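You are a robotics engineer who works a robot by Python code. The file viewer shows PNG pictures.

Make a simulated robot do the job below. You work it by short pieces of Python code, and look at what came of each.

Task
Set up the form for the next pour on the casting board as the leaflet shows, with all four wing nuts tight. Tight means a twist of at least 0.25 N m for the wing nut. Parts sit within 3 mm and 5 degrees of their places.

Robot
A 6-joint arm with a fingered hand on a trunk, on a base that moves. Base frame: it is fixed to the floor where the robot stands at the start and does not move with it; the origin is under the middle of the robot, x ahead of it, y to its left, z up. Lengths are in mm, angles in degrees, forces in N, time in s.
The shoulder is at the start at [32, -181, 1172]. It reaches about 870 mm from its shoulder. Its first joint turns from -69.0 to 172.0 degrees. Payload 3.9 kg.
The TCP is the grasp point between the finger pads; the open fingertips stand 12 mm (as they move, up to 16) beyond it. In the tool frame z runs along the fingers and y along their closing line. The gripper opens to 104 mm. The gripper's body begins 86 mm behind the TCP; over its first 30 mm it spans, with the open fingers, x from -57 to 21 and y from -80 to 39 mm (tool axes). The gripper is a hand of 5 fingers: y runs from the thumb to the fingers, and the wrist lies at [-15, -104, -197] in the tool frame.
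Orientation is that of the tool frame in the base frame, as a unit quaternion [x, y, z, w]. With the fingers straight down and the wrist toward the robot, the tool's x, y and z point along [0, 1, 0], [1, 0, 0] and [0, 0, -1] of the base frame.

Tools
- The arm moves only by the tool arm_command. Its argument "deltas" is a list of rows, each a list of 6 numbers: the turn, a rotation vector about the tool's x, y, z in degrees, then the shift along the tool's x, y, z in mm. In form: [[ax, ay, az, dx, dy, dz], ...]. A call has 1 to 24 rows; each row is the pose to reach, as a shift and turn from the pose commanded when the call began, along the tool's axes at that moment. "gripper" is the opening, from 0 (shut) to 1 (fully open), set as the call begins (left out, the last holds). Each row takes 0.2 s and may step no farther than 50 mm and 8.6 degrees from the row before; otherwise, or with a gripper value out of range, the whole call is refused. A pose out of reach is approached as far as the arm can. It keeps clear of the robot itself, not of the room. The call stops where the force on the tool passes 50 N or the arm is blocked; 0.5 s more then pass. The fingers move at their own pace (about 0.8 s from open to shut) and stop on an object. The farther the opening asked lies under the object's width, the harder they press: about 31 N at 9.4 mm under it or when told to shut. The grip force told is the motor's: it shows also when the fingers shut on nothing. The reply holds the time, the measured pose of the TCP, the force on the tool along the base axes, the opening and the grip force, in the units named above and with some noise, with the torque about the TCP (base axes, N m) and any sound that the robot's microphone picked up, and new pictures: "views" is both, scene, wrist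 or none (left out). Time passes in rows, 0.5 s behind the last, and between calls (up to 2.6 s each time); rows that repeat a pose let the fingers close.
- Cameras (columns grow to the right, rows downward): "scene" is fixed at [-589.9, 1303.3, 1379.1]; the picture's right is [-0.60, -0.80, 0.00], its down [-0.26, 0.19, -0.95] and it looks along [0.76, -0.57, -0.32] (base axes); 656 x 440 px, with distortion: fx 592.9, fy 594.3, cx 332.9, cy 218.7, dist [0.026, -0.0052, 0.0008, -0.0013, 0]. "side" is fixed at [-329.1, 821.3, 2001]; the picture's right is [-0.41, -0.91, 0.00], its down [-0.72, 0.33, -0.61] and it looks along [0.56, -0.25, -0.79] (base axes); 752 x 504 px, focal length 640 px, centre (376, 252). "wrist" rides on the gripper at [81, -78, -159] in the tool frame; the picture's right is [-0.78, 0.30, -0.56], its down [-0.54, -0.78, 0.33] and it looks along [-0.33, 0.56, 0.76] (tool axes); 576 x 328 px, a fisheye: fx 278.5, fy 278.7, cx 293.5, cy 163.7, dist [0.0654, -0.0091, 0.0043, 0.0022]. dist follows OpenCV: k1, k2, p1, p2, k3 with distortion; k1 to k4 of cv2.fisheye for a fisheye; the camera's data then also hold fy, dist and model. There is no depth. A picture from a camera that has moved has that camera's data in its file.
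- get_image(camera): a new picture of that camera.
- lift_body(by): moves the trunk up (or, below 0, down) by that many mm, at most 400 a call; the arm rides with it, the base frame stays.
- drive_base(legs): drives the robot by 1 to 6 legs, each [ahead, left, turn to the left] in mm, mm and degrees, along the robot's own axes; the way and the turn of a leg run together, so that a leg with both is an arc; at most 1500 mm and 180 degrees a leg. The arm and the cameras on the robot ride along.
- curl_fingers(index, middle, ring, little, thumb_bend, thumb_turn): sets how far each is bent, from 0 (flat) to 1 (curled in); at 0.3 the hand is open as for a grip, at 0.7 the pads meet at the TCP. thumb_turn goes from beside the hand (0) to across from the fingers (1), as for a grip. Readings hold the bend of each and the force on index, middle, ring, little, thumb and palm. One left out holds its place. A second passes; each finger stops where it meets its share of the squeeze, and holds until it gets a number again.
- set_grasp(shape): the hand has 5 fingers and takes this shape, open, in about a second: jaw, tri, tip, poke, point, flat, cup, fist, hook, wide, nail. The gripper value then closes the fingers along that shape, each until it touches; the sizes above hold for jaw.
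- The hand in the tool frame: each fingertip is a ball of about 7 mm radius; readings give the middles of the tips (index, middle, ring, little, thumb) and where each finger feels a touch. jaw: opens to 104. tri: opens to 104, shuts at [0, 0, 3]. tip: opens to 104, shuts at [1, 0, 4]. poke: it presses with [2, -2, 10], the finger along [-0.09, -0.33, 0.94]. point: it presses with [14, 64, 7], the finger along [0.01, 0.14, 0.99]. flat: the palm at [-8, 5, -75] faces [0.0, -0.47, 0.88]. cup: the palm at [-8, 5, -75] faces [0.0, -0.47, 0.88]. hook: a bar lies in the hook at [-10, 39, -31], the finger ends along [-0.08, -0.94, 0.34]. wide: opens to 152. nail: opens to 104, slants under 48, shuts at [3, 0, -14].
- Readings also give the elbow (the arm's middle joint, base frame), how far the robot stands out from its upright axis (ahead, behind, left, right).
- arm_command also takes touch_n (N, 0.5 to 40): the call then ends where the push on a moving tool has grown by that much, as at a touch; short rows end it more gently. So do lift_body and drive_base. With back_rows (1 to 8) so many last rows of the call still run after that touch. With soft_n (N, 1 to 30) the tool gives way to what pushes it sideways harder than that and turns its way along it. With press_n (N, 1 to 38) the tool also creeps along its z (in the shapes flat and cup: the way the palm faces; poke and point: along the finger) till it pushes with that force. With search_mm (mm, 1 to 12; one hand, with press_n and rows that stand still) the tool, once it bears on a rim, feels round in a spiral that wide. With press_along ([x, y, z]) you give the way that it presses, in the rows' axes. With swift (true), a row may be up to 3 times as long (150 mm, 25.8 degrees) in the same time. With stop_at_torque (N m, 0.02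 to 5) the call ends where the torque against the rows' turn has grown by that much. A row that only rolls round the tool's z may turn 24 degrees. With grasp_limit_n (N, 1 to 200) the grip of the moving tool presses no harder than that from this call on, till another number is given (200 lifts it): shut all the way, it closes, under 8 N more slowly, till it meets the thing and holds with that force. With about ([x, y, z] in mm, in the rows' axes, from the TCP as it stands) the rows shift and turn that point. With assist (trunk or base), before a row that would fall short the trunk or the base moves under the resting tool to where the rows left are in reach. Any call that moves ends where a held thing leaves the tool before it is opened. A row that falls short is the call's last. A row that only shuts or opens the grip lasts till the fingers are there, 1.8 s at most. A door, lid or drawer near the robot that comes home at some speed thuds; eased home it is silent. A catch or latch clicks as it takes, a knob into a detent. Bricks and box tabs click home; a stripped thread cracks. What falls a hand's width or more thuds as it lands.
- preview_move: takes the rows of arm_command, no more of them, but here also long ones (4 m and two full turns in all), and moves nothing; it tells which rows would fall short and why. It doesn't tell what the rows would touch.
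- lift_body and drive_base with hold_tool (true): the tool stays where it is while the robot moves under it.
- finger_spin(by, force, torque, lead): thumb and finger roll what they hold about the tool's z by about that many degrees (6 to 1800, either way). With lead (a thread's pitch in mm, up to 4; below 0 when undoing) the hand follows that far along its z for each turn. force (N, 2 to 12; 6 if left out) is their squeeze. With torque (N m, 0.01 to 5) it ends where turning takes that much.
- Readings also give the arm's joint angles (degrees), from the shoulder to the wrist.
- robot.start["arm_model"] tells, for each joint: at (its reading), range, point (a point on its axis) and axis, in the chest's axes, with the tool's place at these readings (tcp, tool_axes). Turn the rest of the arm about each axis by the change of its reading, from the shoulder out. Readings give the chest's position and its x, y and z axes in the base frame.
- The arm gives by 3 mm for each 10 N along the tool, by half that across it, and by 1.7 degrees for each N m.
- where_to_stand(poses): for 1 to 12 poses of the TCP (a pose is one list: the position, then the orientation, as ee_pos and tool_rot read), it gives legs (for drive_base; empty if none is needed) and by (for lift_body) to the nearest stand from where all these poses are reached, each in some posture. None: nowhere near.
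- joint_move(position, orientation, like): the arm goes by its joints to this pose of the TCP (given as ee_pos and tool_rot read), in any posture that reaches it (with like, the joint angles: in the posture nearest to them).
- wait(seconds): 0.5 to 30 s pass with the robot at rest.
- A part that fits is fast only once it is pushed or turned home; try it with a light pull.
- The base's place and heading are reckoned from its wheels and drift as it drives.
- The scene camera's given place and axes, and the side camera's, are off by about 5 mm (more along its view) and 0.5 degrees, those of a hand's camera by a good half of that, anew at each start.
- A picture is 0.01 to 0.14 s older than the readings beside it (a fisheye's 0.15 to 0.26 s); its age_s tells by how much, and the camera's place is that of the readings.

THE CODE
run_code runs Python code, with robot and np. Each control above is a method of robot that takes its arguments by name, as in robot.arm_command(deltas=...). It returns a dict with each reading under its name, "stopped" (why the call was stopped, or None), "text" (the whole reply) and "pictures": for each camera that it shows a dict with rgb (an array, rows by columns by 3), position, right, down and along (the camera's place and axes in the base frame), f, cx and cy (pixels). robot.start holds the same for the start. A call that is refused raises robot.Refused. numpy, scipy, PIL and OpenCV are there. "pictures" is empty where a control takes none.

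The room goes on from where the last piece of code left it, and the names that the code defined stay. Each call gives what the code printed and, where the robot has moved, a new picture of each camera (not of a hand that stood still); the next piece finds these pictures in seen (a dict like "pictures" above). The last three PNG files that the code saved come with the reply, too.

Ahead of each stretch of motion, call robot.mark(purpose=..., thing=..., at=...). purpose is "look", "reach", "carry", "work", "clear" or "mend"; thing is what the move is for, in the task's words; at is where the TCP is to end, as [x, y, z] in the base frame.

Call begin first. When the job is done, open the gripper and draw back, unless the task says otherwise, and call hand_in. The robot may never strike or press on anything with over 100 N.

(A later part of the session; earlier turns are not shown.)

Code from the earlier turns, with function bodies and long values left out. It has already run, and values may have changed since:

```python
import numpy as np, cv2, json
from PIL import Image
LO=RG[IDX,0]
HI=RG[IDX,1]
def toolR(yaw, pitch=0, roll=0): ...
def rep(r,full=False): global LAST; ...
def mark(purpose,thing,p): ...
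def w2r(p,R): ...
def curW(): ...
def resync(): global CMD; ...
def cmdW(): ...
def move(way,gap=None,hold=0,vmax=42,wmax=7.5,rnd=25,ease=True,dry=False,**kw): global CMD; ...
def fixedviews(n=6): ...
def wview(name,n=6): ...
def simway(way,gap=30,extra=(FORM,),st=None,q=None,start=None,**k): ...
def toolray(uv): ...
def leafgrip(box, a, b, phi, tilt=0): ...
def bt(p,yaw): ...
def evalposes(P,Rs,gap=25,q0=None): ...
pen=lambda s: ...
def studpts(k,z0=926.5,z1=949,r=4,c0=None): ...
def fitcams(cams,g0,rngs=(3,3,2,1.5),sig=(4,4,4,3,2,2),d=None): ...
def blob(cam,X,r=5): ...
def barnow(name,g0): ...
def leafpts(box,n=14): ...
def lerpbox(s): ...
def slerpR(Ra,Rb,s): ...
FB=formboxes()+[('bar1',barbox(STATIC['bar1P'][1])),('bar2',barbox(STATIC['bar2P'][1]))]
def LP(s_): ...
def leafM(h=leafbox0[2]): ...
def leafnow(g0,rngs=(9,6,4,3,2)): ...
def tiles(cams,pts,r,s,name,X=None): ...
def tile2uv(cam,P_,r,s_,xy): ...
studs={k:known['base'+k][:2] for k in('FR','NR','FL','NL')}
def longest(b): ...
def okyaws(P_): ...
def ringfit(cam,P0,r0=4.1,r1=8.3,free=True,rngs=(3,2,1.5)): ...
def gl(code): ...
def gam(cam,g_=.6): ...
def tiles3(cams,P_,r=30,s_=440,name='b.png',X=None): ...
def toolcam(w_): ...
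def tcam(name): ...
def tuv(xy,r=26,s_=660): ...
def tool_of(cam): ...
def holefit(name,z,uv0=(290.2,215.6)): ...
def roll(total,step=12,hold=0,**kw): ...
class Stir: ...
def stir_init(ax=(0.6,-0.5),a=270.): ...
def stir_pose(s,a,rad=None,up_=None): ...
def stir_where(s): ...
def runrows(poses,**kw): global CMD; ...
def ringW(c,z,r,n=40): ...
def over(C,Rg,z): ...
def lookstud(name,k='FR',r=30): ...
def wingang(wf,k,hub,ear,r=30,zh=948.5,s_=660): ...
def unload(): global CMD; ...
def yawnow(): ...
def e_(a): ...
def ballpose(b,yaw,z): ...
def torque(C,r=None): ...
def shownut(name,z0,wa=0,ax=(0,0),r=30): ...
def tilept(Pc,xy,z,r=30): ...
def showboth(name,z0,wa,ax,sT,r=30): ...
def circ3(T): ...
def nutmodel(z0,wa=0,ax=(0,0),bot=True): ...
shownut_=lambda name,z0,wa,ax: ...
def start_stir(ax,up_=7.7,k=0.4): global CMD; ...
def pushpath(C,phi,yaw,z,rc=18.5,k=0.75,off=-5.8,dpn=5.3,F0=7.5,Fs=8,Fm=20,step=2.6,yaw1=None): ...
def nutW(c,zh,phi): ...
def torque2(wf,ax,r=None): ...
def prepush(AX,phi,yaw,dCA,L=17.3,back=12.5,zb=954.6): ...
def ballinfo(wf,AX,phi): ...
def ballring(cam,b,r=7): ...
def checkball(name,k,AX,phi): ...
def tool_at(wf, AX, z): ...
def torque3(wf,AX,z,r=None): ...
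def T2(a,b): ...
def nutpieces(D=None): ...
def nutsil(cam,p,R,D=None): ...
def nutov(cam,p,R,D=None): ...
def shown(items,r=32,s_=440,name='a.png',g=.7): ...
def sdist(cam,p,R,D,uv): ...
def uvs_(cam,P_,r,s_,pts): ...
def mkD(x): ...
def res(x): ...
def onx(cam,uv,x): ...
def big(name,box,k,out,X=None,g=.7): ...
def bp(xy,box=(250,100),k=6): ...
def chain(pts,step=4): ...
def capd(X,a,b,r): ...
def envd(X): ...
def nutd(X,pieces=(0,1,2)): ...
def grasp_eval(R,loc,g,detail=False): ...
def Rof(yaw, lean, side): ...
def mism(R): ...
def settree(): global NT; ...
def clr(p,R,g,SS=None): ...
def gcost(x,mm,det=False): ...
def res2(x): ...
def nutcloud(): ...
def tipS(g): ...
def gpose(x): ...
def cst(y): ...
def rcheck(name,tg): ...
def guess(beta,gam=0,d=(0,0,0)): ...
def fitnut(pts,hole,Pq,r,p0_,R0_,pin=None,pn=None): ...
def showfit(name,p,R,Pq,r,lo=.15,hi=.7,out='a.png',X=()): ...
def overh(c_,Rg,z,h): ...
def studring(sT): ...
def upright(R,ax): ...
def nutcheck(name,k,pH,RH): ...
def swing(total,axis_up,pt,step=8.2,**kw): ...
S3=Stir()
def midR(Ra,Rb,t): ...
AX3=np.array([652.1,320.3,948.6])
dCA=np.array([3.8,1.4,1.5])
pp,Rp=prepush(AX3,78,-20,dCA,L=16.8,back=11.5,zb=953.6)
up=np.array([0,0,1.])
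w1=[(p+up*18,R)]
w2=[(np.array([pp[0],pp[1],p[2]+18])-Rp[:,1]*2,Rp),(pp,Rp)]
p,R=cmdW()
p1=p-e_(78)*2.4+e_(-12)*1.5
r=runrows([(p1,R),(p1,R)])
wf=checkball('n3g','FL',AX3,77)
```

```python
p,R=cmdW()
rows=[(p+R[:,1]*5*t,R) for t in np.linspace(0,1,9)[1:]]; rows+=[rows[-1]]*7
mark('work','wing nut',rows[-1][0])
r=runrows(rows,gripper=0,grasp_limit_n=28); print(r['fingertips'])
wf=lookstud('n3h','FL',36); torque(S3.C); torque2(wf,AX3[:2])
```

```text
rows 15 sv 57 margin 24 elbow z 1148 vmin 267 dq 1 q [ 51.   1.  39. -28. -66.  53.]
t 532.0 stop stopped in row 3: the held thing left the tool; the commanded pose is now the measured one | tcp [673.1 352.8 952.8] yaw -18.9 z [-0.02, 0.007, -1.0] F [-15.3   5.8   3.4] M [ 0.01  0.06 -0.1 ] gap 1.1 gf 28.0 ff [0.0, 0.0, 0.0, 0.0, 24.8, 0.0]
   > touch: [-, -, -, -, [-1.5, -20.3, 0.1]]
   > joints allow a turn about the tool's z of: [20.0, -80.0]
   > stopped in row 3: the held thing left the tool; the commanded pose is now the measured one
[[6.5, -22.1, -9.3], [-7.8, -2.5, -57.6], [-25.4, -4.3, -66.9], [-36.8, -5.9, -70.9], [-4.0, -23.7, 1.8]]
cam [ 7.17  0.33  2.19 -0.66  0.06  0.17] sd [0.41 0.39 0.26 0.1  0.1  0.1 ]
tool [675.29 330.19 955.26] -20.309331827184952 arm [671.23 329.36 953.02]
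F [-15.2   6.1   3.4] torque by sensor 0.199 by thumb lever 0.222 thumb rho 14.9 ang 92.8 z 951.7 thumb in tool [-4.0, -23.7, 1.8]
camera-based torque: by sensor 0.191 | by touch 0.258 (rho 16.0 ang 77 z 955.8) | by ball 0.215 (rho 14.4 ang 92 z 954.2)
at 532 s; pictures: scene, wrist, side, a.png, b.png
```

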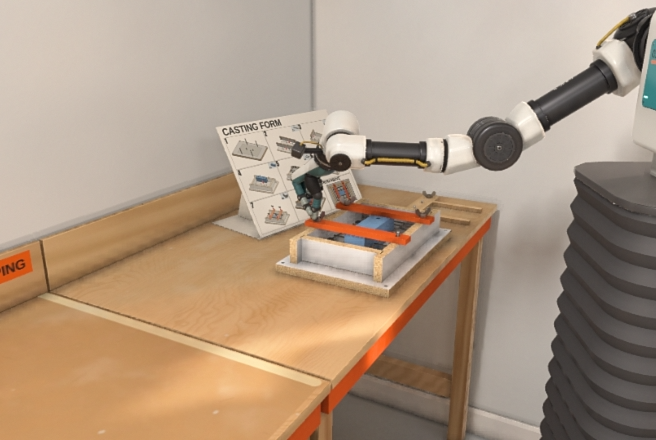

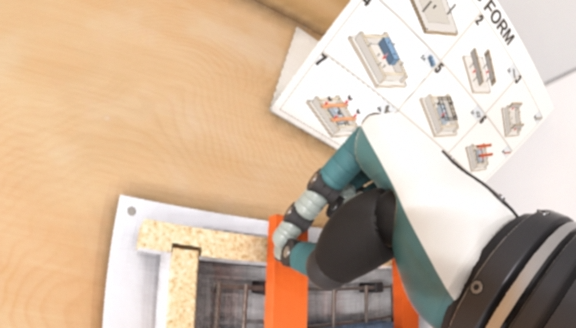

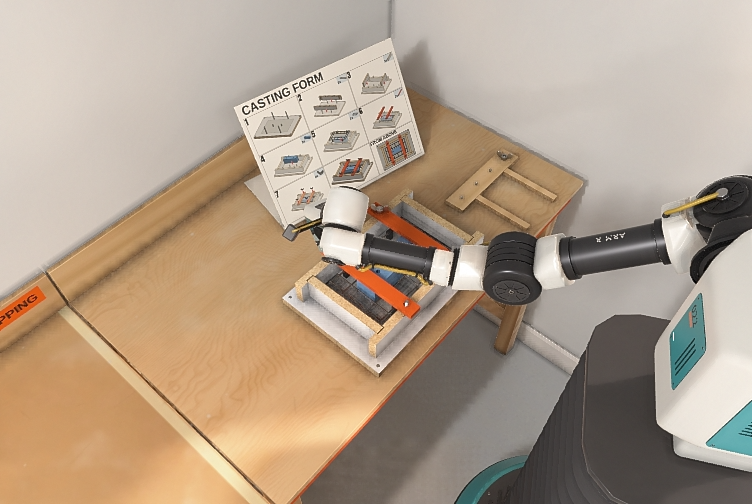

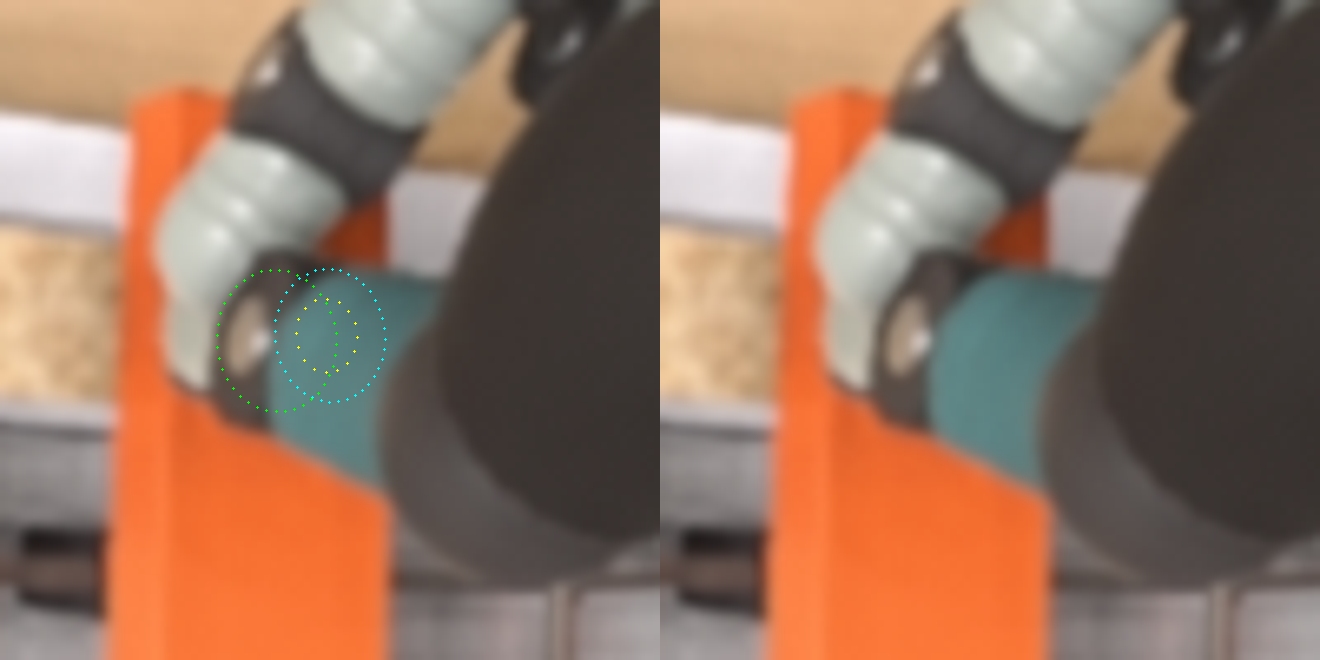

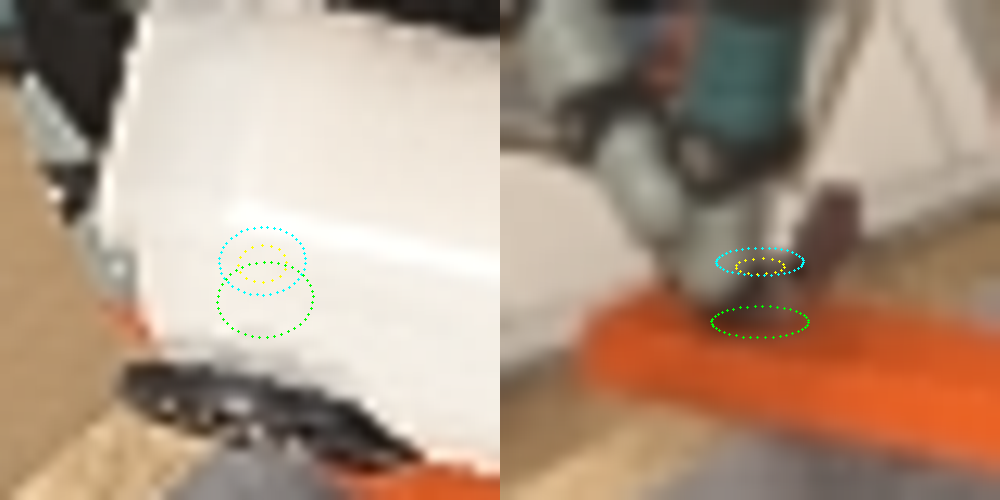

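```python
print(r['text']); print(cmdW()[0],curW()[0])
import re
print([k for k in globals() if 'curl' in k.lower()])
```

```text
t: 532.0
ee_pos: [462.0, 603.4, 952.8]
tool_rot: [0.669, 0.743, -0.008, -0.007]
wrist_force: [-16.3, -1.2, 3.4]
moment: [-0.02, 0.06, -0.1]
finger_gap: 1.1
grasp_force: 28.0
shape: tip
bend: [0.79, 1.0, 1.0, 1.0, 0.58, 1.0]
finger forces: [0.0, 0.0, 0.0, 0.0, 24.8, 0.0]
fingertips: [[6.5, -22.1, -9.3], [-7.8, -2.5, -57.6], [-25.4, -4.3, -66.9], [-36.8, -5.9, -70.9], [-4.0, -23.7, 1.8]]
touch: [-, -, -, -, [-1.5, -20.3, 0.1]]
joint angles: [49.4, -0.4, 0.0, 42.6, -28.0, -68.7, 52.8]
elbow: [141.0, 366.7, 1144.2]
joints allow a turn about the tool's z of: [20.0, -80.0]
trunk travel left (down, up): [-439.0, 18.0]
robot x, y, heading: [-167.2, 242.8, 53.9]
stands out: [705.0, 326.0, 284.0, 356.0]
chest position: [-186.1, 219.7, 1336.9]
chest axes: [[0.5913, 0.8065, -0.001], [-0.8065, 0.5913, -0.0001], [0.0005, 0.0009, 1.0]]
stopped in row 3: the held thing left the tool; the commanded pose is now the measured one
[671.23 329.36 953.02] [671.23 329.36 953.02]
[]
at 532 s; pictures: none, as the robot has not moved
```

```python
mark('work','wing nut',curW()[0])
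r=rep(robot.curl_fingers(index=0.35),True)
wf=lookstud('n3i','FL',36); torque(S3.C); torque2(wf,AX3[:2])
```

```text
t 533.2 stop None | tcp [669.3 354.5 952.4] yaw -18.9 z [-0.023, 0.003, -1.0] F [-24.4   5.1   3.9] M [ 0.08  0.06 -0.02] gap 2.6 gf 11.5 ff [0.0, 0.0, 0.1, 0.0, 22.9, 0.0]
t: 533.2
ee_pos: [457.8, 603.3, 952.4]
tool_rot: [0.669, 0.743, -0.01, -0.006]
wrist_force: [-24.3, -5.7, 3.9]
mean force: [-20.37, -1.38, 3.52]
moment: [0.05, 0.09, -0.02]
finger_gap: 2.6
grasp_force: 11.5
shape: fingers
bend: [0.72, 1.0, 1.0, 1.0, 0.58, 1.0]
finger forces: [0.0, 0.0, 0.1, 0.0, 22.9, 0.0]
fingertips: [[5.1, -3.4, 1.8], [-7.8, -2.5, -57.6], [-25.4, -4.3, -66.9], [-36.8, -5.9, -70.9], [-3.2, -19.6, 1.4]]
touch: [-, -, -, -, [-3.9, -13.6, 1.0]]
joint angles: [49.2, -0.6, 0.0, 42.7, -28.1, -68.9, 52.9]
elbow: [139.9, 363.4, 1146.2]
trunk travel left (down, up): [-439.0, 18.0]
robot x, y, heading: [-167.5, 242.8, 53.9]
stands out: [703.0, 326.0, 284.0, 353.0]
chest position: [-187.8, 220.6, 1334.7]
chest axes: [[0.5911, 0.8066, 0.0], [-0.8066, 0.5911, -0.0014], [-0.0011, 0.0008, 1.0]]
cam [ 6.64 -6.61  4.61 -0.46 -1.11  0.34] sd [0.4  0.48 0.37 0.1  0.14 0.09]
tool [671.8  327.72 954.51] -20.125876653808298 arm [667.41 331.11 952.62]
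F [-18.9   7.7   3.5] torque by sensor 0.360 by thumb lever 0.299 thumb rho 16.0 ang 91.5 z 951.7 thumb in tool [-3.2, -19.6, 1.4]
camera-based torque: by sensor 0.272 | by touch 0.203 (rho 10.1 ang 57 z 954.0) | by ball 0.213 (rho 11.2 ang 89 z 953.8)
at 533 s; pictures: scene, wrist, side, a.png, b.png
```

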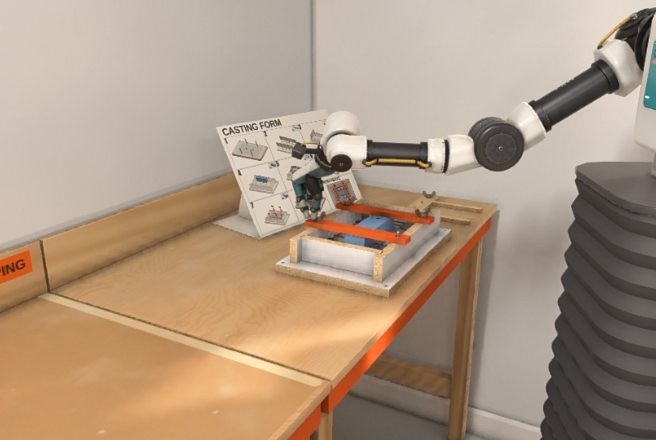

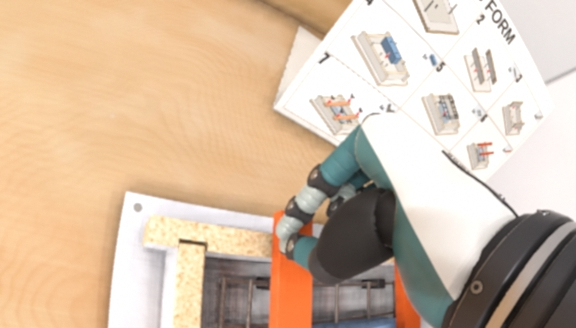

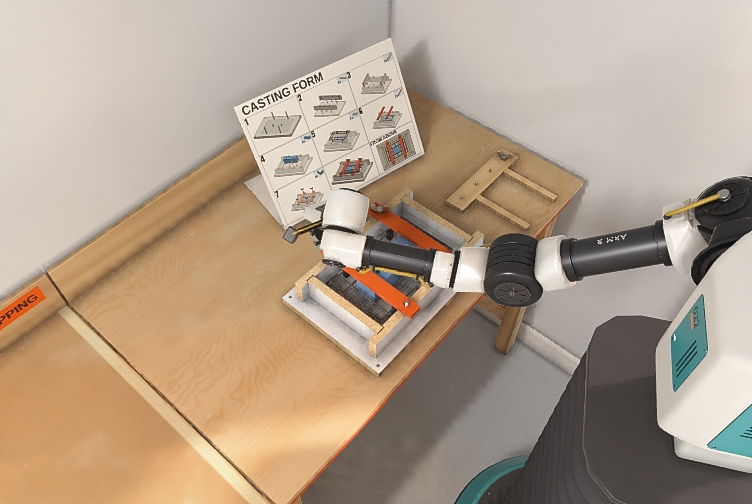

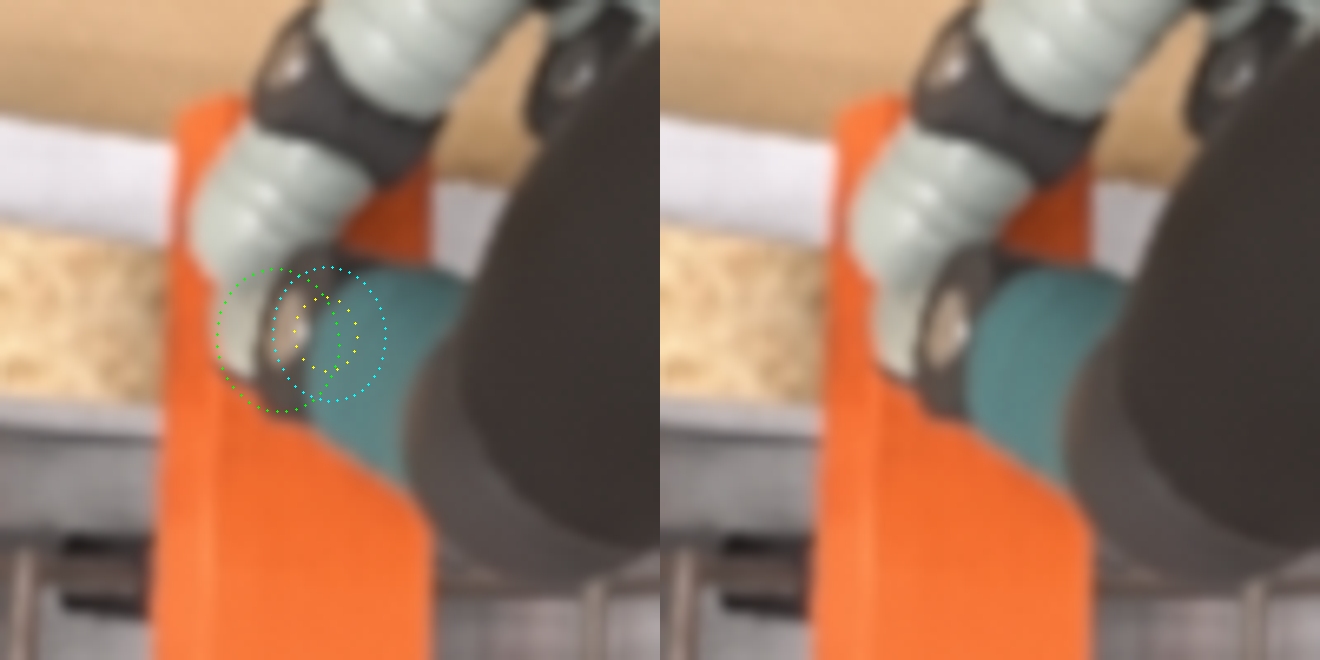

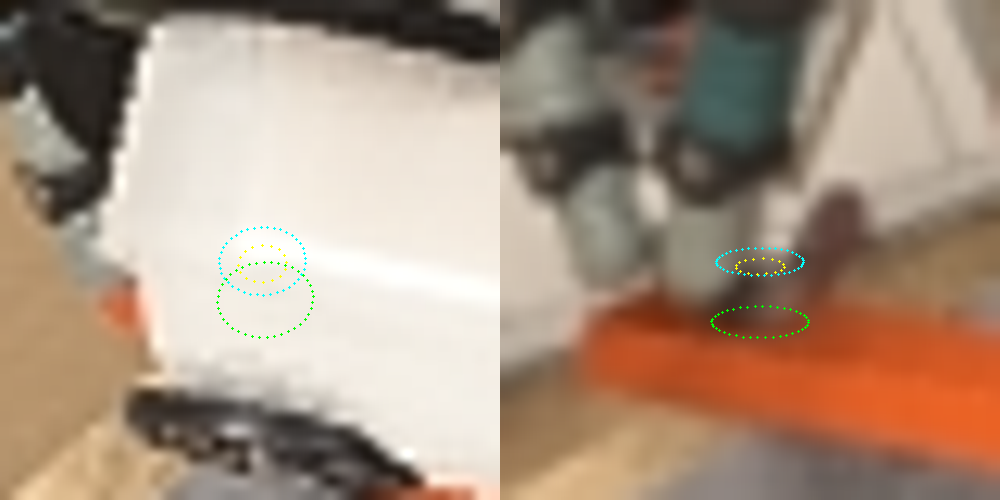

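```python
p,R=cmdW()
rows=[(p+e_(-24)*6.5*t,R) for t in np.linspace(0,1,5)[1:]]; rows+=[rows[-1]]*4
mark('work','wing nut',rows[-1][0])
r=runrows(rows); print(r['fingertips'],r['bend'])
wf=lookstud('n3j','FL',36); torque(S3.C); torque2(wf,AX3[:2])
```

```text
rows 8 sv 57 margin 23 elbow z 1147 vmin 272 dq 2 q [ 51.   0.  39. -28. -67.  53.]
t 535.1 stop None | tcp [674.5 352.8 952.4] yaw -18.7 z [-0.026, 0.004, -1.0] F [-25.8   6.5   4.1] M [ 0.    0.15 -0.04] gap 59.9 gf 12.4 ff [0.1, 0.1, 0.1, 0.0, 24.7, 0.1]
   > mean force: [-26.15, -5.31, 4.02]
   > touch: [-, -, -, -, [-3.3, -17.9, 3.0]]
   > joints allow a turn about the tool's z of: [20.0, -80.0]
[[5.9, 51.9, 3.3], [-7.8, -2.5, -57.6], [-26.4, -3.9, -66.0], [-36.8, -5.9, -70.9], [-1.6, -22.8, 2.3]] [0.35, 1.0, 1.0, 1.0, 0.58, 1.0]
cam [ 5.82 -2.89  1.53 -0.51 -0.67  0.3 ] sd [0.38 0.58 0.3  0.1  0.15 0.09]
tool [675.95 329.26 951.89] -20.096069791050613 arm [672.67 329.33 952.63]
F [-25.8   6.7   4. ] torque by sensor 0.395 by thumb lever 0.448 thumb rho 16.9 ang 82.1 z 950.9 thumb in tool [-1.6, -22.8, 2.3]
camera-based torque: by sensor 0.351 | by touch 0.351 (rho 13.4 ang 64 z 949.5) | by ball 0.408 (rho 15.4 ang 83 z 950.4)
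at 535 s; pictures: scene, wrist, side, a.png, b.png
```

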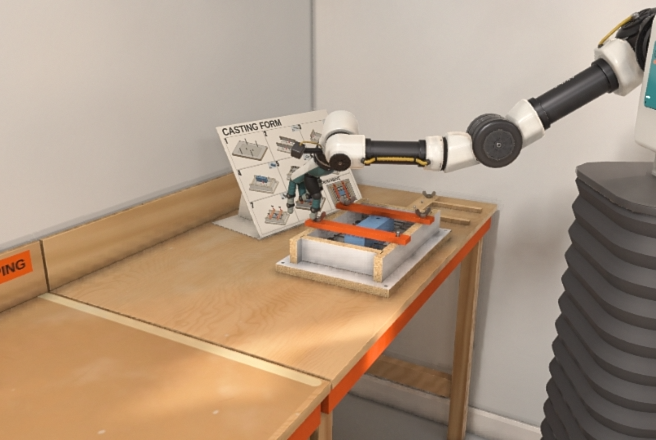

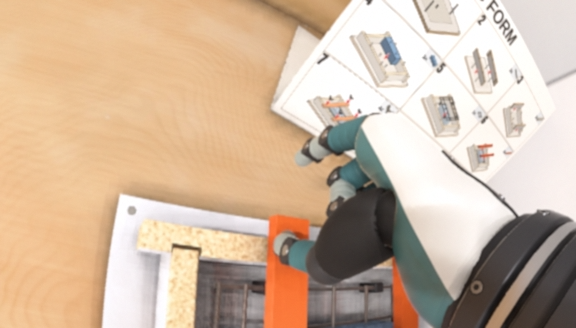

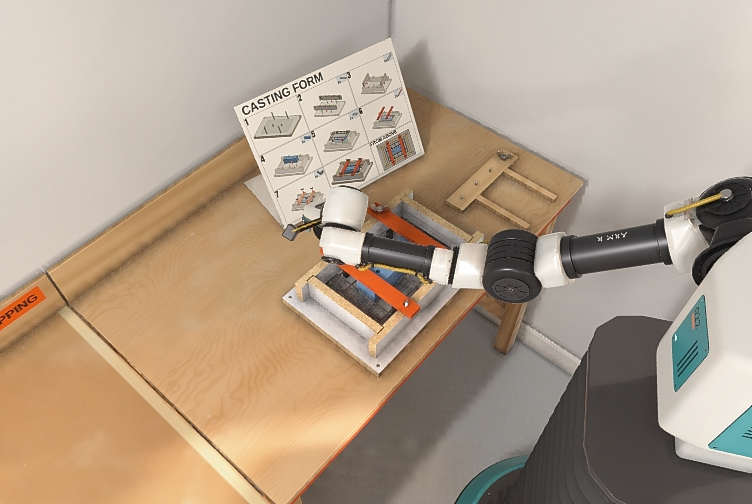

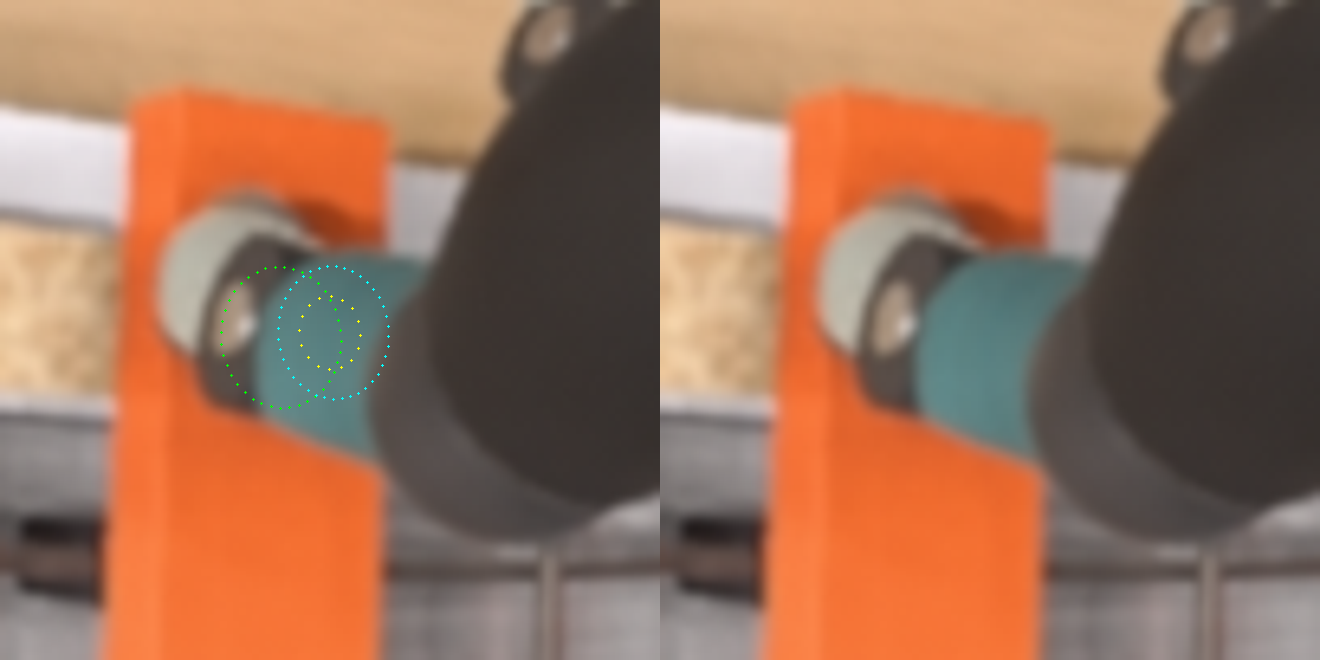

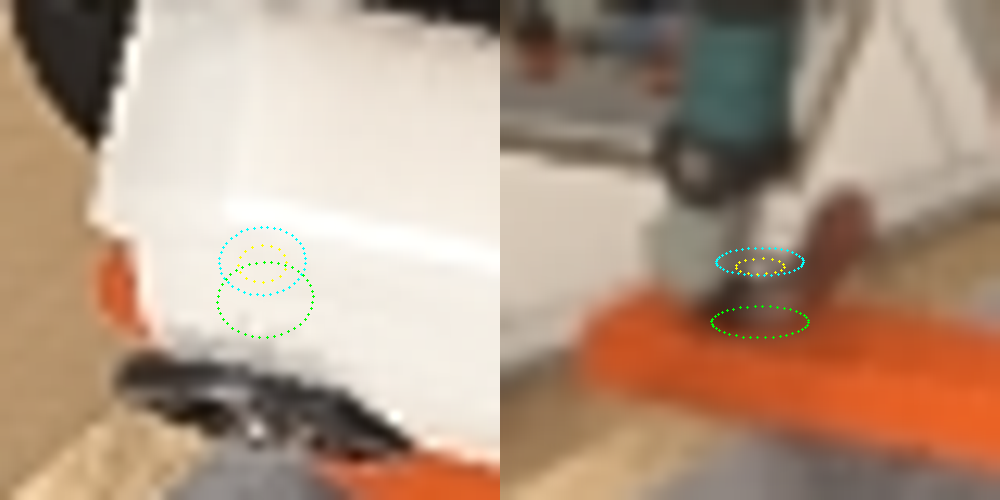

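```python
N4=np.array([571.8,-221.4,874.]); R4=toolR(-67)
hov=overh(N4,R4,911,(14,0)); p,R=cmdW(); print(p,hov)
pb=p-e_(-24)*16
w=[(pb,R),(pb+[0,0,40],R),(np.array([630,170,1005.]),toolR(-38)),(np.array([585,-60,990.]),toolR(-58)),(hov+[0,0,35],R4),(hov,R4)]
o,q4=simway(w,50,extra=FB); print(o,q4)
pk=overh(N4,R4,880,(14,0)); o,q4b=simway([(pk,R4)],22,extra=FB,q=q4,start=w2r(hov,R4)); print(o,q4b)
for y0 in (105,95,85):
    RN=toolR(y0); pN=overh(studs['NL']-[3,2],RN,972,(14,0))
    wc=[(pk+[0,0,30],R4),(np.array([590,-120,960.]),toolR(-55)),(np.array([600,20,1000.]),toolR(-20)),(np.array([585,150,1000.]),toolR(25)),(np.array([500,280,995.]),toolR(y0-20)),(pN+[0,0,12],RN),(pN,RN)]
    o,qN=simway(wc,10,extra=FB,q=q4b,start=w2r(pk,R4)); print(y0,o,qN)
    sw=[(overh(studs['NL']-[3,2],toolR(y),958,(14,0)),toolR(y)) for y in np.arange(y0,y0-101,-10)]
    o,qE=simway(sw,10,extra=FB,q=qN,start=w2r(pN,RN)); print('  swing',o,qE)
print(LO,HI)
```

```text
[677.17 326.72 953.02] [ 558.91 -226.87  911.  ]
{'leaf': 145, 'room': 42, 'table': 44, 'far': 19, 'near': 131, 'eR': 63, 'eL': 45, 'coreP': 61, 'sFL': 11, 'sFR': 42, 'sNL': 161, 'sNR': 140, 'bar1': 7, 'bar2': 51, 'armroom': 149, 'arm': 109, 'sv': 44, 'mg': 19, 'err': 0} [  2.96  54.99  63.46  19.26 -70.19  83.47]
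{'leaf': 183, 'room': 49, 'table': 13, 'far': 201, 'near': 208, 'eR': 216, 'eL': 491, 'coreP': 284, 'sFL': 429, 'sFR': 284, 'sNL': 420, 'sNR': 281, 'bar1': 411, 'bar2': 274, 'armroom': 172, 'arm': 109, 'sv': 51, 'mg': 46, 'err': 0} [  6.92  50.51  56.38  14.55 -65.85  81.49]
105 {'leaf': 160, 'room': 52, 'table': 21, 'far': 71, 'near': 35, 'eR': 62, 'eL': 57, 'coreP': 55, 'sFL': 112, 'sFR': 63, 'sNL': 14, 'sNR': 89, 'bar1': 21, 'bar2': 48, 'armroom': 169, 'arm': 117, 'sv': 52, 'mg': 7, 'err': 0} [  25.82   15.16   96.65   53.91 -107.21  -58.68]
  swing {'leaf': 323, 'room': 484, 'table': 91, 'far': 135, 'near': 20, 'eR': 157, 'eL': 49, 'coreP': 39, 'sFL': 133, 'sFR': 178, 'sNL': 1, 'sNR': 84, 'bar1': 7, 'bar2': 74, 'armroom': 372, 'arm': 129, 'sv': 80, 'mg': 9, 'err': 0} [  8.88 -11.3  111.02 -23.55 -84.12  15.91]
95 {'leaf': 160, 'room': 52, 'table': 21, 'far': 71, 'near': 35, 'eR': 62, 'eL': 60, 'coreP': 52, 'sFL': 115, 'sFR': 63, 'sNL': 14, 'sNR': 89, 'bar1': 21, 'bar2': 48, 'armroom': 169, 'arm': 117, 'sv': 52, 'mg': 12, 'err': 0} [  22.55   15.84  101.13   51.24 -102.36  -49.92]
  swing {'leaf': 323, 'room': 484, 'table': 91, 'far': 135, 'near': 20, 'eR': 155, 'eL': 52, 'coreP': 39, 'sFL': 133, 'sFR': 178, 'sNL': 1, 'sNR': 81, 'bar1': 7, 'bar2': 73, 'armroom': 372, 'arm': 135, 'sv': 80, 'mg': 9, 'err': 0} [  9.45 -14.49 108.51 -32.28 -84.02  24.56]
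85 {'leaf': 160, 'room': 52, 'table': 21, 'far': 71, 'near': 36, 'eR': 62, 'eL': 64, 'coreP': 51, 'sFL': 119, 'sFR': 64, 'sNL': 14, 'sNR': 88, 'bar1': 21, 'bar2': 48, 'armroom': 169, 'arm': 117, 'sv': 52, 'mg': 16, 'err': 0} [ 19.45  15.75 105.24  46.94 -98.2  -41.28]
  swing {'leaf': 323, 'room': 484, 'table': 91, 'far': 135, 'near': 20, 'eR': 155, 'eL': 55, 'coreP': 39, 'sFL': 133, 'sFR': 178, 'sNL': 1, 'sNR': 81, 'bar1': 7, 'bar2': 72, 'armroom': 372, 'arm': 142, 'sv': 80, 'mg': 6, 'err': 0} [ 10.41 -16.95 105.46 -40.06 -84.96  33.94]
[ -66.  -23.    2. -164. -115. -172.] [170. 147. 144. 164. 115. 172.]
at 535 s; pictures: none, as the robot has not moved
```

```python
mark('clear','wing nut',pb+[0,0,40])
move([(pb,R),(pb+[0,0,36],R)],gap=50,vmax=13,rnd=6,grasp_limit_n=200)
mark('reach','wing nut',hov)
r=move([(np.array([640,230,1003.]),toolR(-32)),(np.array([615,100,1003.]),toolR(-45)),(np.array([585,-60,990.]),toolR(-58)),(hov+[0,0,35],R4),(hov,R4)],gap=22,vmax=42,hold=2)
print(r['shape'],r['fingertips'],curW()[0])
w4=wview('n4a'); Image.fromarray(w4['rgb']).resize((1152,656),Image.BICUBIC).save('a.png')
pT,RT=curW(); hb=RT.T@(N4-pT); print(hb); shownut('n4a',hb[2],0,(hb[0],hb[1]))
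```

```text
rows 5 sv 59 margin 22 elbow z 1142 vmin 272 dq 4 q [ 49.  -1.  49. -27. -75.  50.]
t 536.6 stop None | tcp [671.9 353.6 988.6] yaw -18.8 z [-0.012, 0.003, -1.0] F [0.1 0.2 0.7] M [-0.04 -0.01  0.01] gap 51.1 gf 0.0 ff [0.0, 0.1, 0.1, 0.0, 0.1, 0.0]
   > joints allow a turn about the tool's z of: [30.0, -90.0]
rows 18 sv 40 margin 18 elbow z 1080 vmin -110 dq 7 q [ -1.  57.  67.  21. -71.  86.]
t 541.0 stop None | tcp [ 578.8 -210.5  911.6] yaw -65.9 z [0.008, -0.002, -1.0] F [-0.1  0.3 -0.8] M [-0.04 -0.01  0.  ] gap 22.1 gf 0.0 ff [0.0, 0.0, 0.0, 0.1, 0.0, 0.1]
   > mean force: [-0.04, -0.08, 0.0]
   > joints allow a turn about the tool's z of: [40.0, -50.0]
tip [[-0.6, 17.5, 4.1], [-9.2, -3.3, -47.4], [-25.2, -6.3, -56.3], [-36.5, -7.5, -61.6], [0.3, -20.4, 3.0]] [ 566.43 -232.15  912.1 ]
[ 8.89 -8.02 38.11]
at 541 s; pictures: scene, wrist, side, a.png, b.png
```

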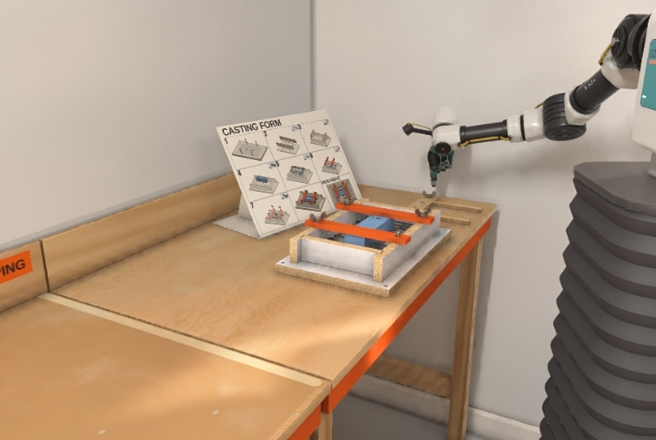

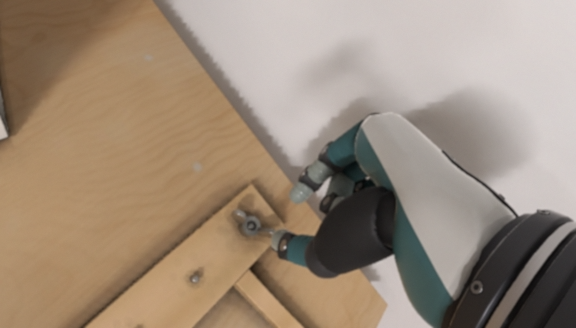

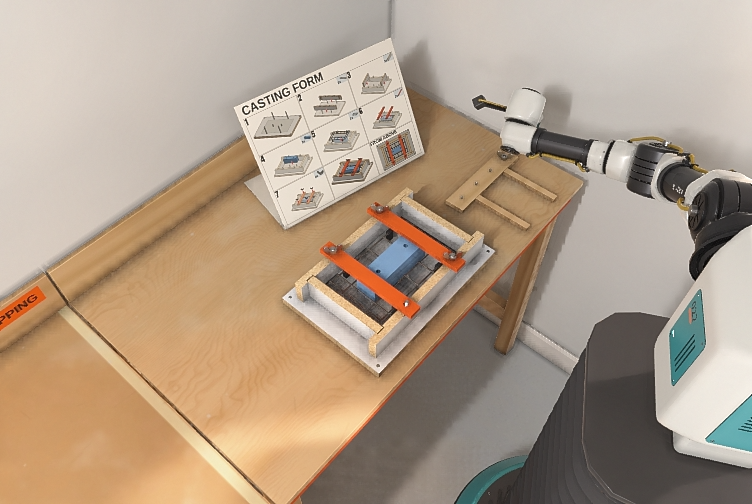

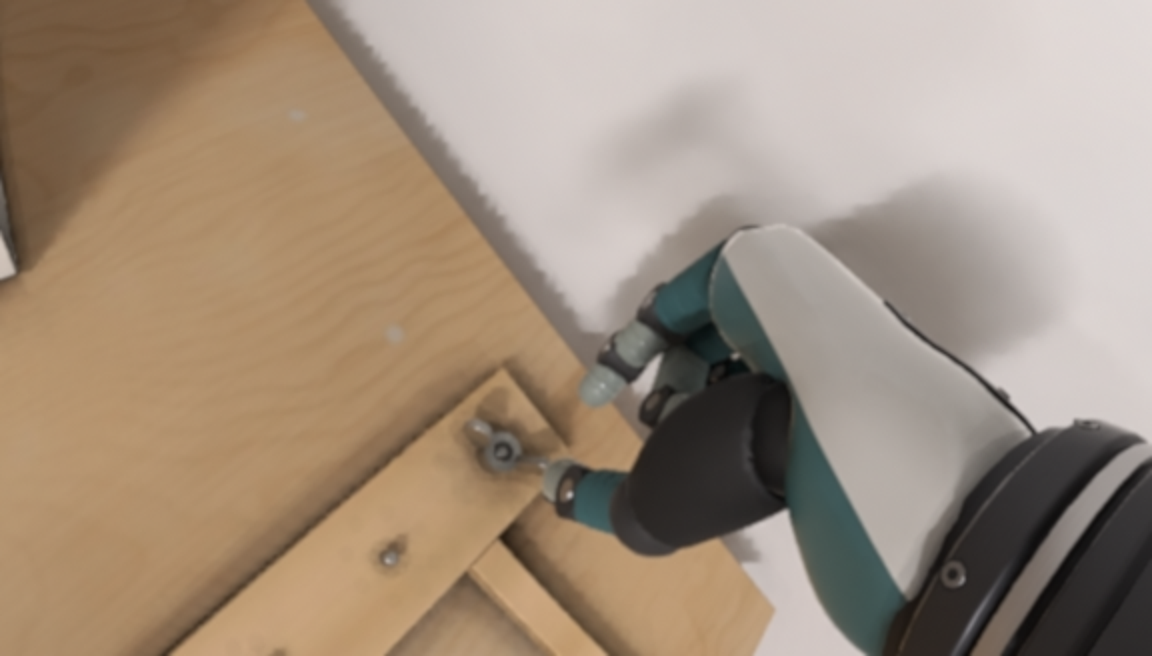

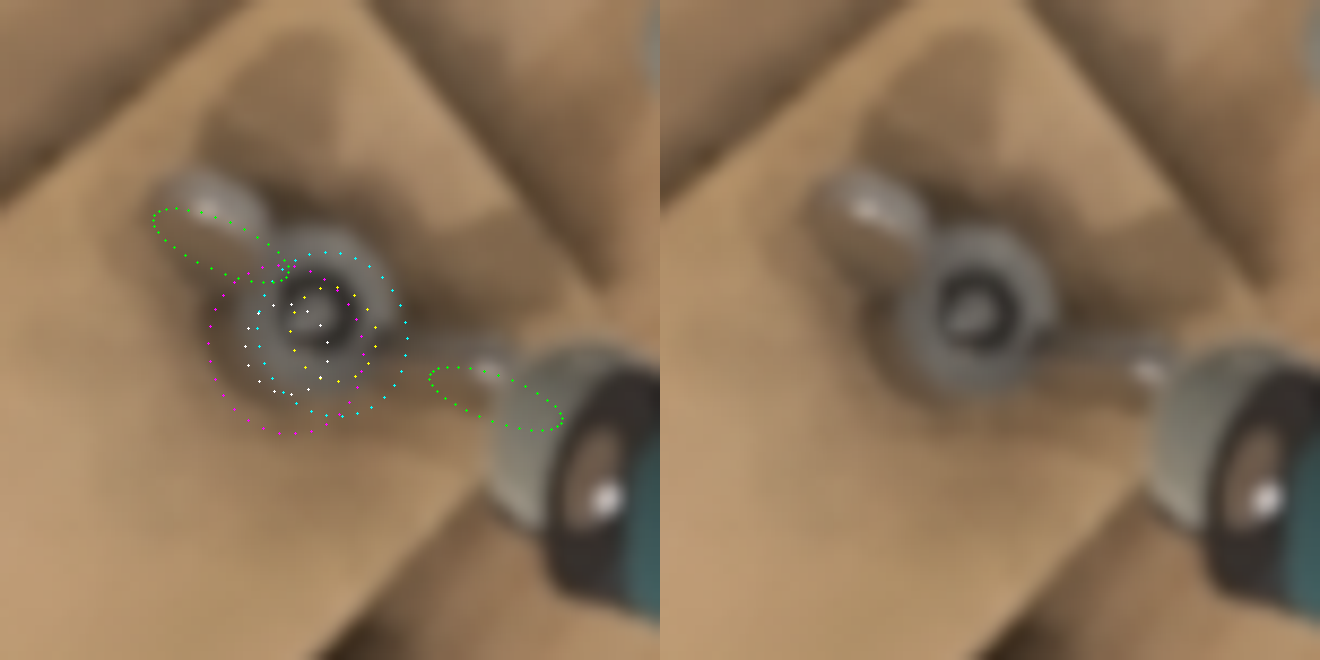

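```python
resync(); Pc=[hb[0],hb[1],hb[2]]
h_=tilept(Pc,(317,312),hb[2]); e1=tilept(Pc,(208,208),hb[2]-11); e2=tilept(Pc,(487,371),hb[2]-11)
print(h_,e1-h_,e2-h_, np.degrees(np.arctan2(*(e1-e2)[[1,0]])))
pT,RT=curW(); N4m=pT+RT@h_; print(N4m)
wa=np.degrees(np.arctan2(*(e1-e2)[[1,0]])); y4=yawnow()-wa; print(y4,yawnow())
Rg=toolR(y4); pk=overh(N4m,Rg,N4m[2]+6,(13.8,0)); print(pk)
print(simway([(pk+[0,0,18],Rg),(pk,Rg)],22,extra=FB))
```

```text
[11.18 -6.93 38.11] [ 16.59  -0.67 -11.  ] [-12.81  -1.16 -11.  ] 0.9569298265636538
[ 574.33 -221.5   874.02]
-67.89527239809256 -66.9383425715289
[ 561.55 -226.69  880.02]
({'leaf': 180, 'room': 46, 'table': 13, 'far': 201, 'near': 208, 'eR': 217, 'eL': 490, 'coreP': 284, 'sFL': 429, 'sFR': 284, 'sNL': 419, 'sNR': 281, 'bar1': 410, 'bar2': 273, 'armroom': 165, 'arm': 108, 'sv': 51, 'mg': 45, 'err': 0}, array([  5.75,  51.01,  58.75,  14.65, -67.66,  83.45]))
at 541 s; pictures: none, as the robot has not moved
```

```python
mark('reach','wing nut',pk)
r=move([(pk+[0,0,16],Rg),(pk,Rg)],vmax=10,rnd=6,hold=3)
w4=wview('n4b'); pT,RT=curW(); hb=RT.T@(N4m-pT); print(pT,pk,hb,r['fingertips']); shownut('n4b',hb[2],0,(hb[0],hb[1]))
fv=fixedviews(); tiles3(fv,N4m+[2.5,2,3],45,600,'a.png')
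```

```text
rows 8 sv 51 margin 45 elbow z 1131 vmin -83 dq 2 q [  6.  51.  59.  15. -68.  83.]
t 542.7 stop None | tcp [ 575.1 -203.6  879.3] yaw -66.5 z [-0.002, 0.004, -1.0] F [ 0.1 -0.4 -0.4] M [ 0.    0.01 -0.01] gap 22.1 gf 0.1 ff [0.0, 0.0, 0.0, 0.0, 0.0, 0.1]
   > mean force: [0.01, 0.2, 0.24]
   > joints allow a turn about the tool's z of: [30.0, -60.0]
[ 562.98 -225.14  879.79] [ 561.55 -226.69  880.02] [11.88  0.99  5.77] [[-0.6, 17.5, 4.1], [-9.2, -3.3, -47.4], [-25.2, -6.3, -56.3], [-36.5, -7.5, -61.6], [0.3, -20.4, 3.0]]
at 543 s; pictures: scene, wrist, side, b.png, a.png
```

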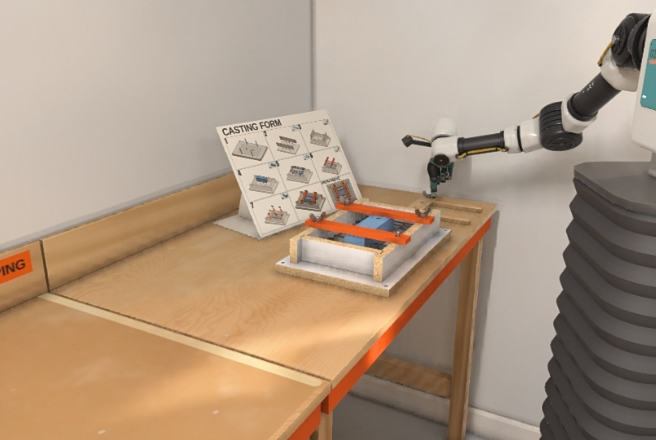

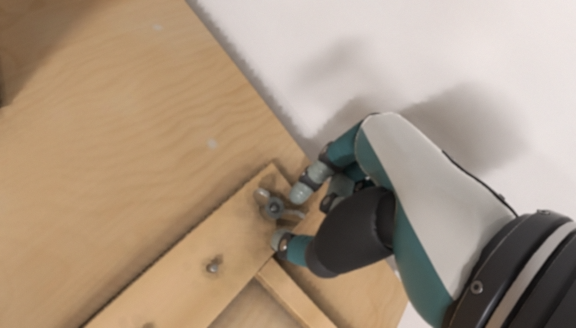

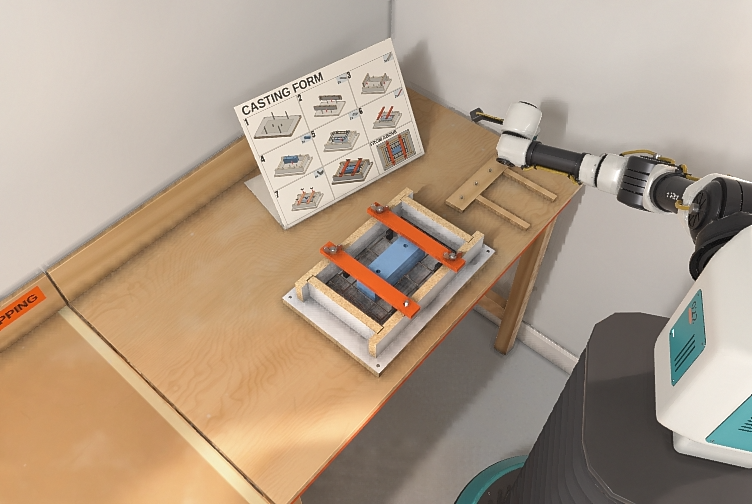

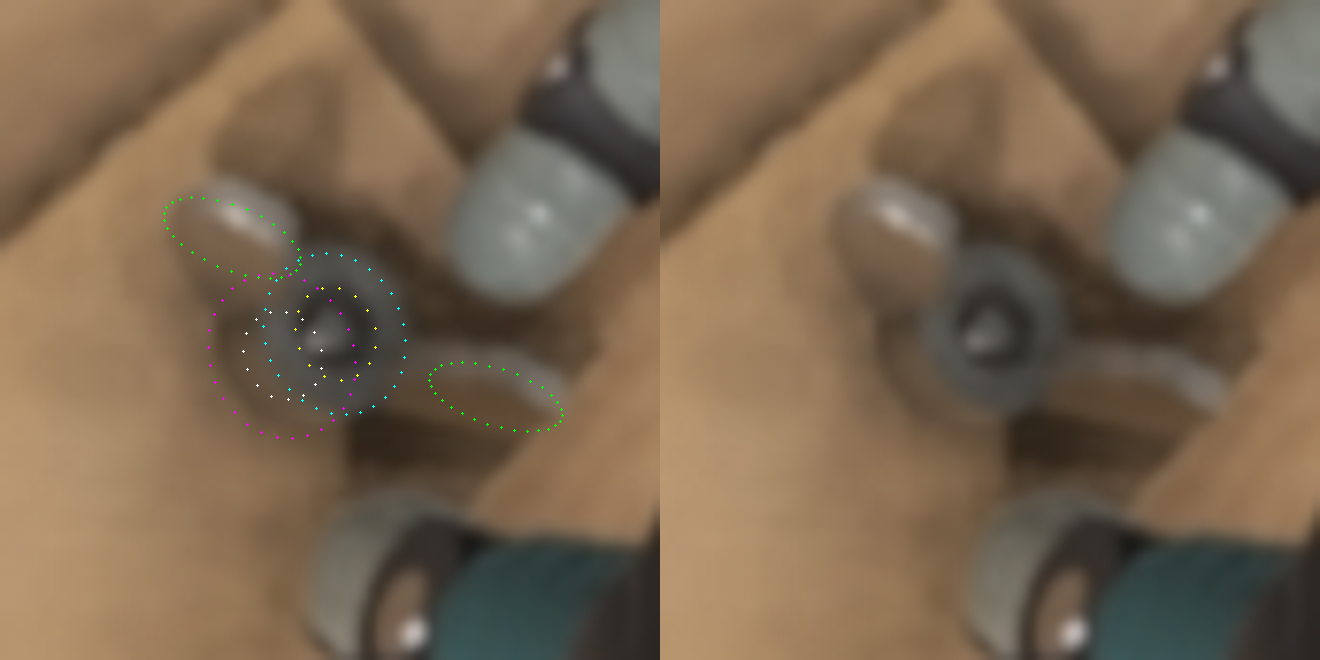

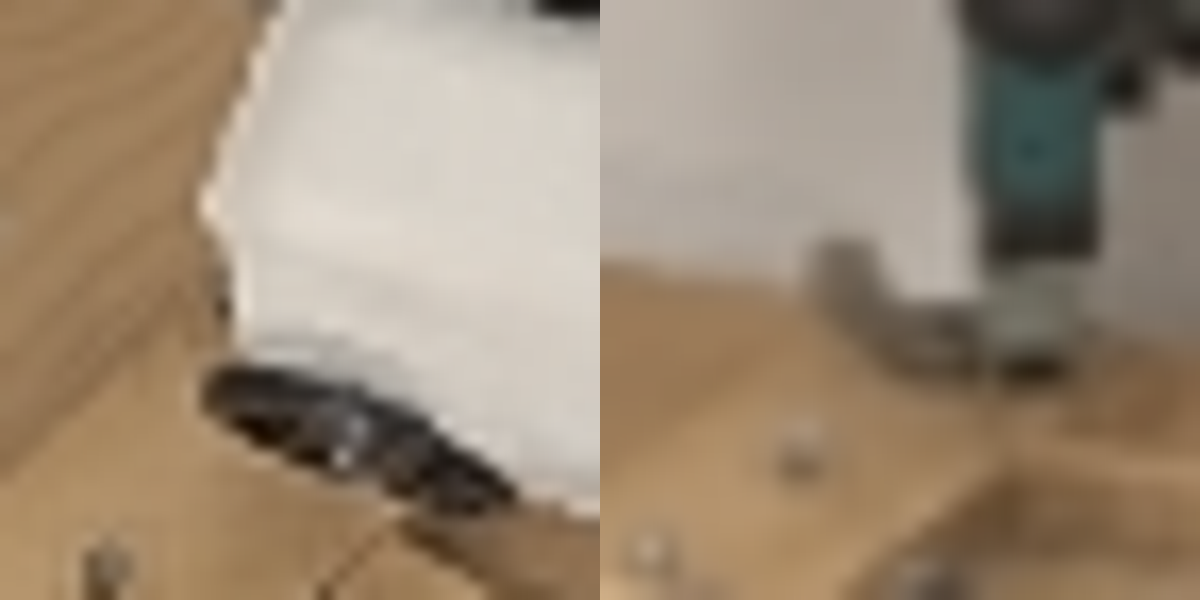

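```python
p,R=cmdW()
r=runrows([(p,R)]*3,gripper=0,grasp_limit_n=20); print(r['fingertips'])
ok=r['stopped'] is None and r['finger forces'][0]>10 and r['finger forces'][4]>10
if ok:
    mark('carry','wing nut',overh(studs['NL']-[3,2],toolR(105),972,(13,0)))
    r=move([(p+[0,0,30],R)],vmax=8,hold=2); print(r['fingertips'])
w4=wview('n4c'); shownut('n4c',5.8,0,(12,1))
fv=fixedviews(); tiles3(fv,N4m+[2.5,2,25],45,600,'a.png')
```

```text
rows 3 sv 54 margin 47 elbow z 1131 vmin -67 dq 2 q [  6.  51.  59.  15. -68.  83.]
t 544.6 stop None | tcp [ 575.3 -204.   879.4] yaw -66.5 z [-0.002, 0.002, -1.0] F [-0.  -0.5 -0.2] M [ 0.01 -0.   -0.02] gap 0.2 gf 20.8 ff [19.4, 0.0, 0.0, 0.1, 18.2, 0.1]
   > mean force: [0.26, -0.53, -0.05]
   > touch: [[1.2, 2.4, 4.0], -, -, -, [0.3, -2.1, 2.7]]
   > joints allow a turn about the tool's z of: [30.0, -60.0]
[[1.8, 5.6, 4.0], [-9.2, -2.5, -54.8], [-24.6, -6.5, -62.6], [-35.8, -7.2, -68.3], [0.2, -6.4, 3.7]]
rows 7 sv 50 margin 43 elbow z 1133 vmin -87 dq 2 q [  2.  55.  66.  19. -72.  85.]
t 546.3 stop None | tcp [ 573.9 -203.1  909.3] yaw -66.5 z [-0.004, 0.004, -1.0] F [-1.  -0.7 -0.2] M [ 0.02 -0.03  0.  ] gap 0.2 gf 20.1 ff [18.9, 0.0, 0.0, 0.0, 18.8, 0.1]
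   > mean force: [0.2, 0.04, -0.24]
   > touch: [[1.8, 2.3, 4.2], -, -, -, [-0.1, -1.6, 2.7]]
   > joints allow a turn about the tool's z of: [40.0, -60.0]
[[1.8, 5.6, 4.0], [-8.5, -1.8, -59.0], [-25.0, -5.1, -65.7], [-37.0, -5.6, -70.0], [0.2, -6.4, 3.7]]
at 546 s; pictures: scene, wrist, side, b.png, a.png
```

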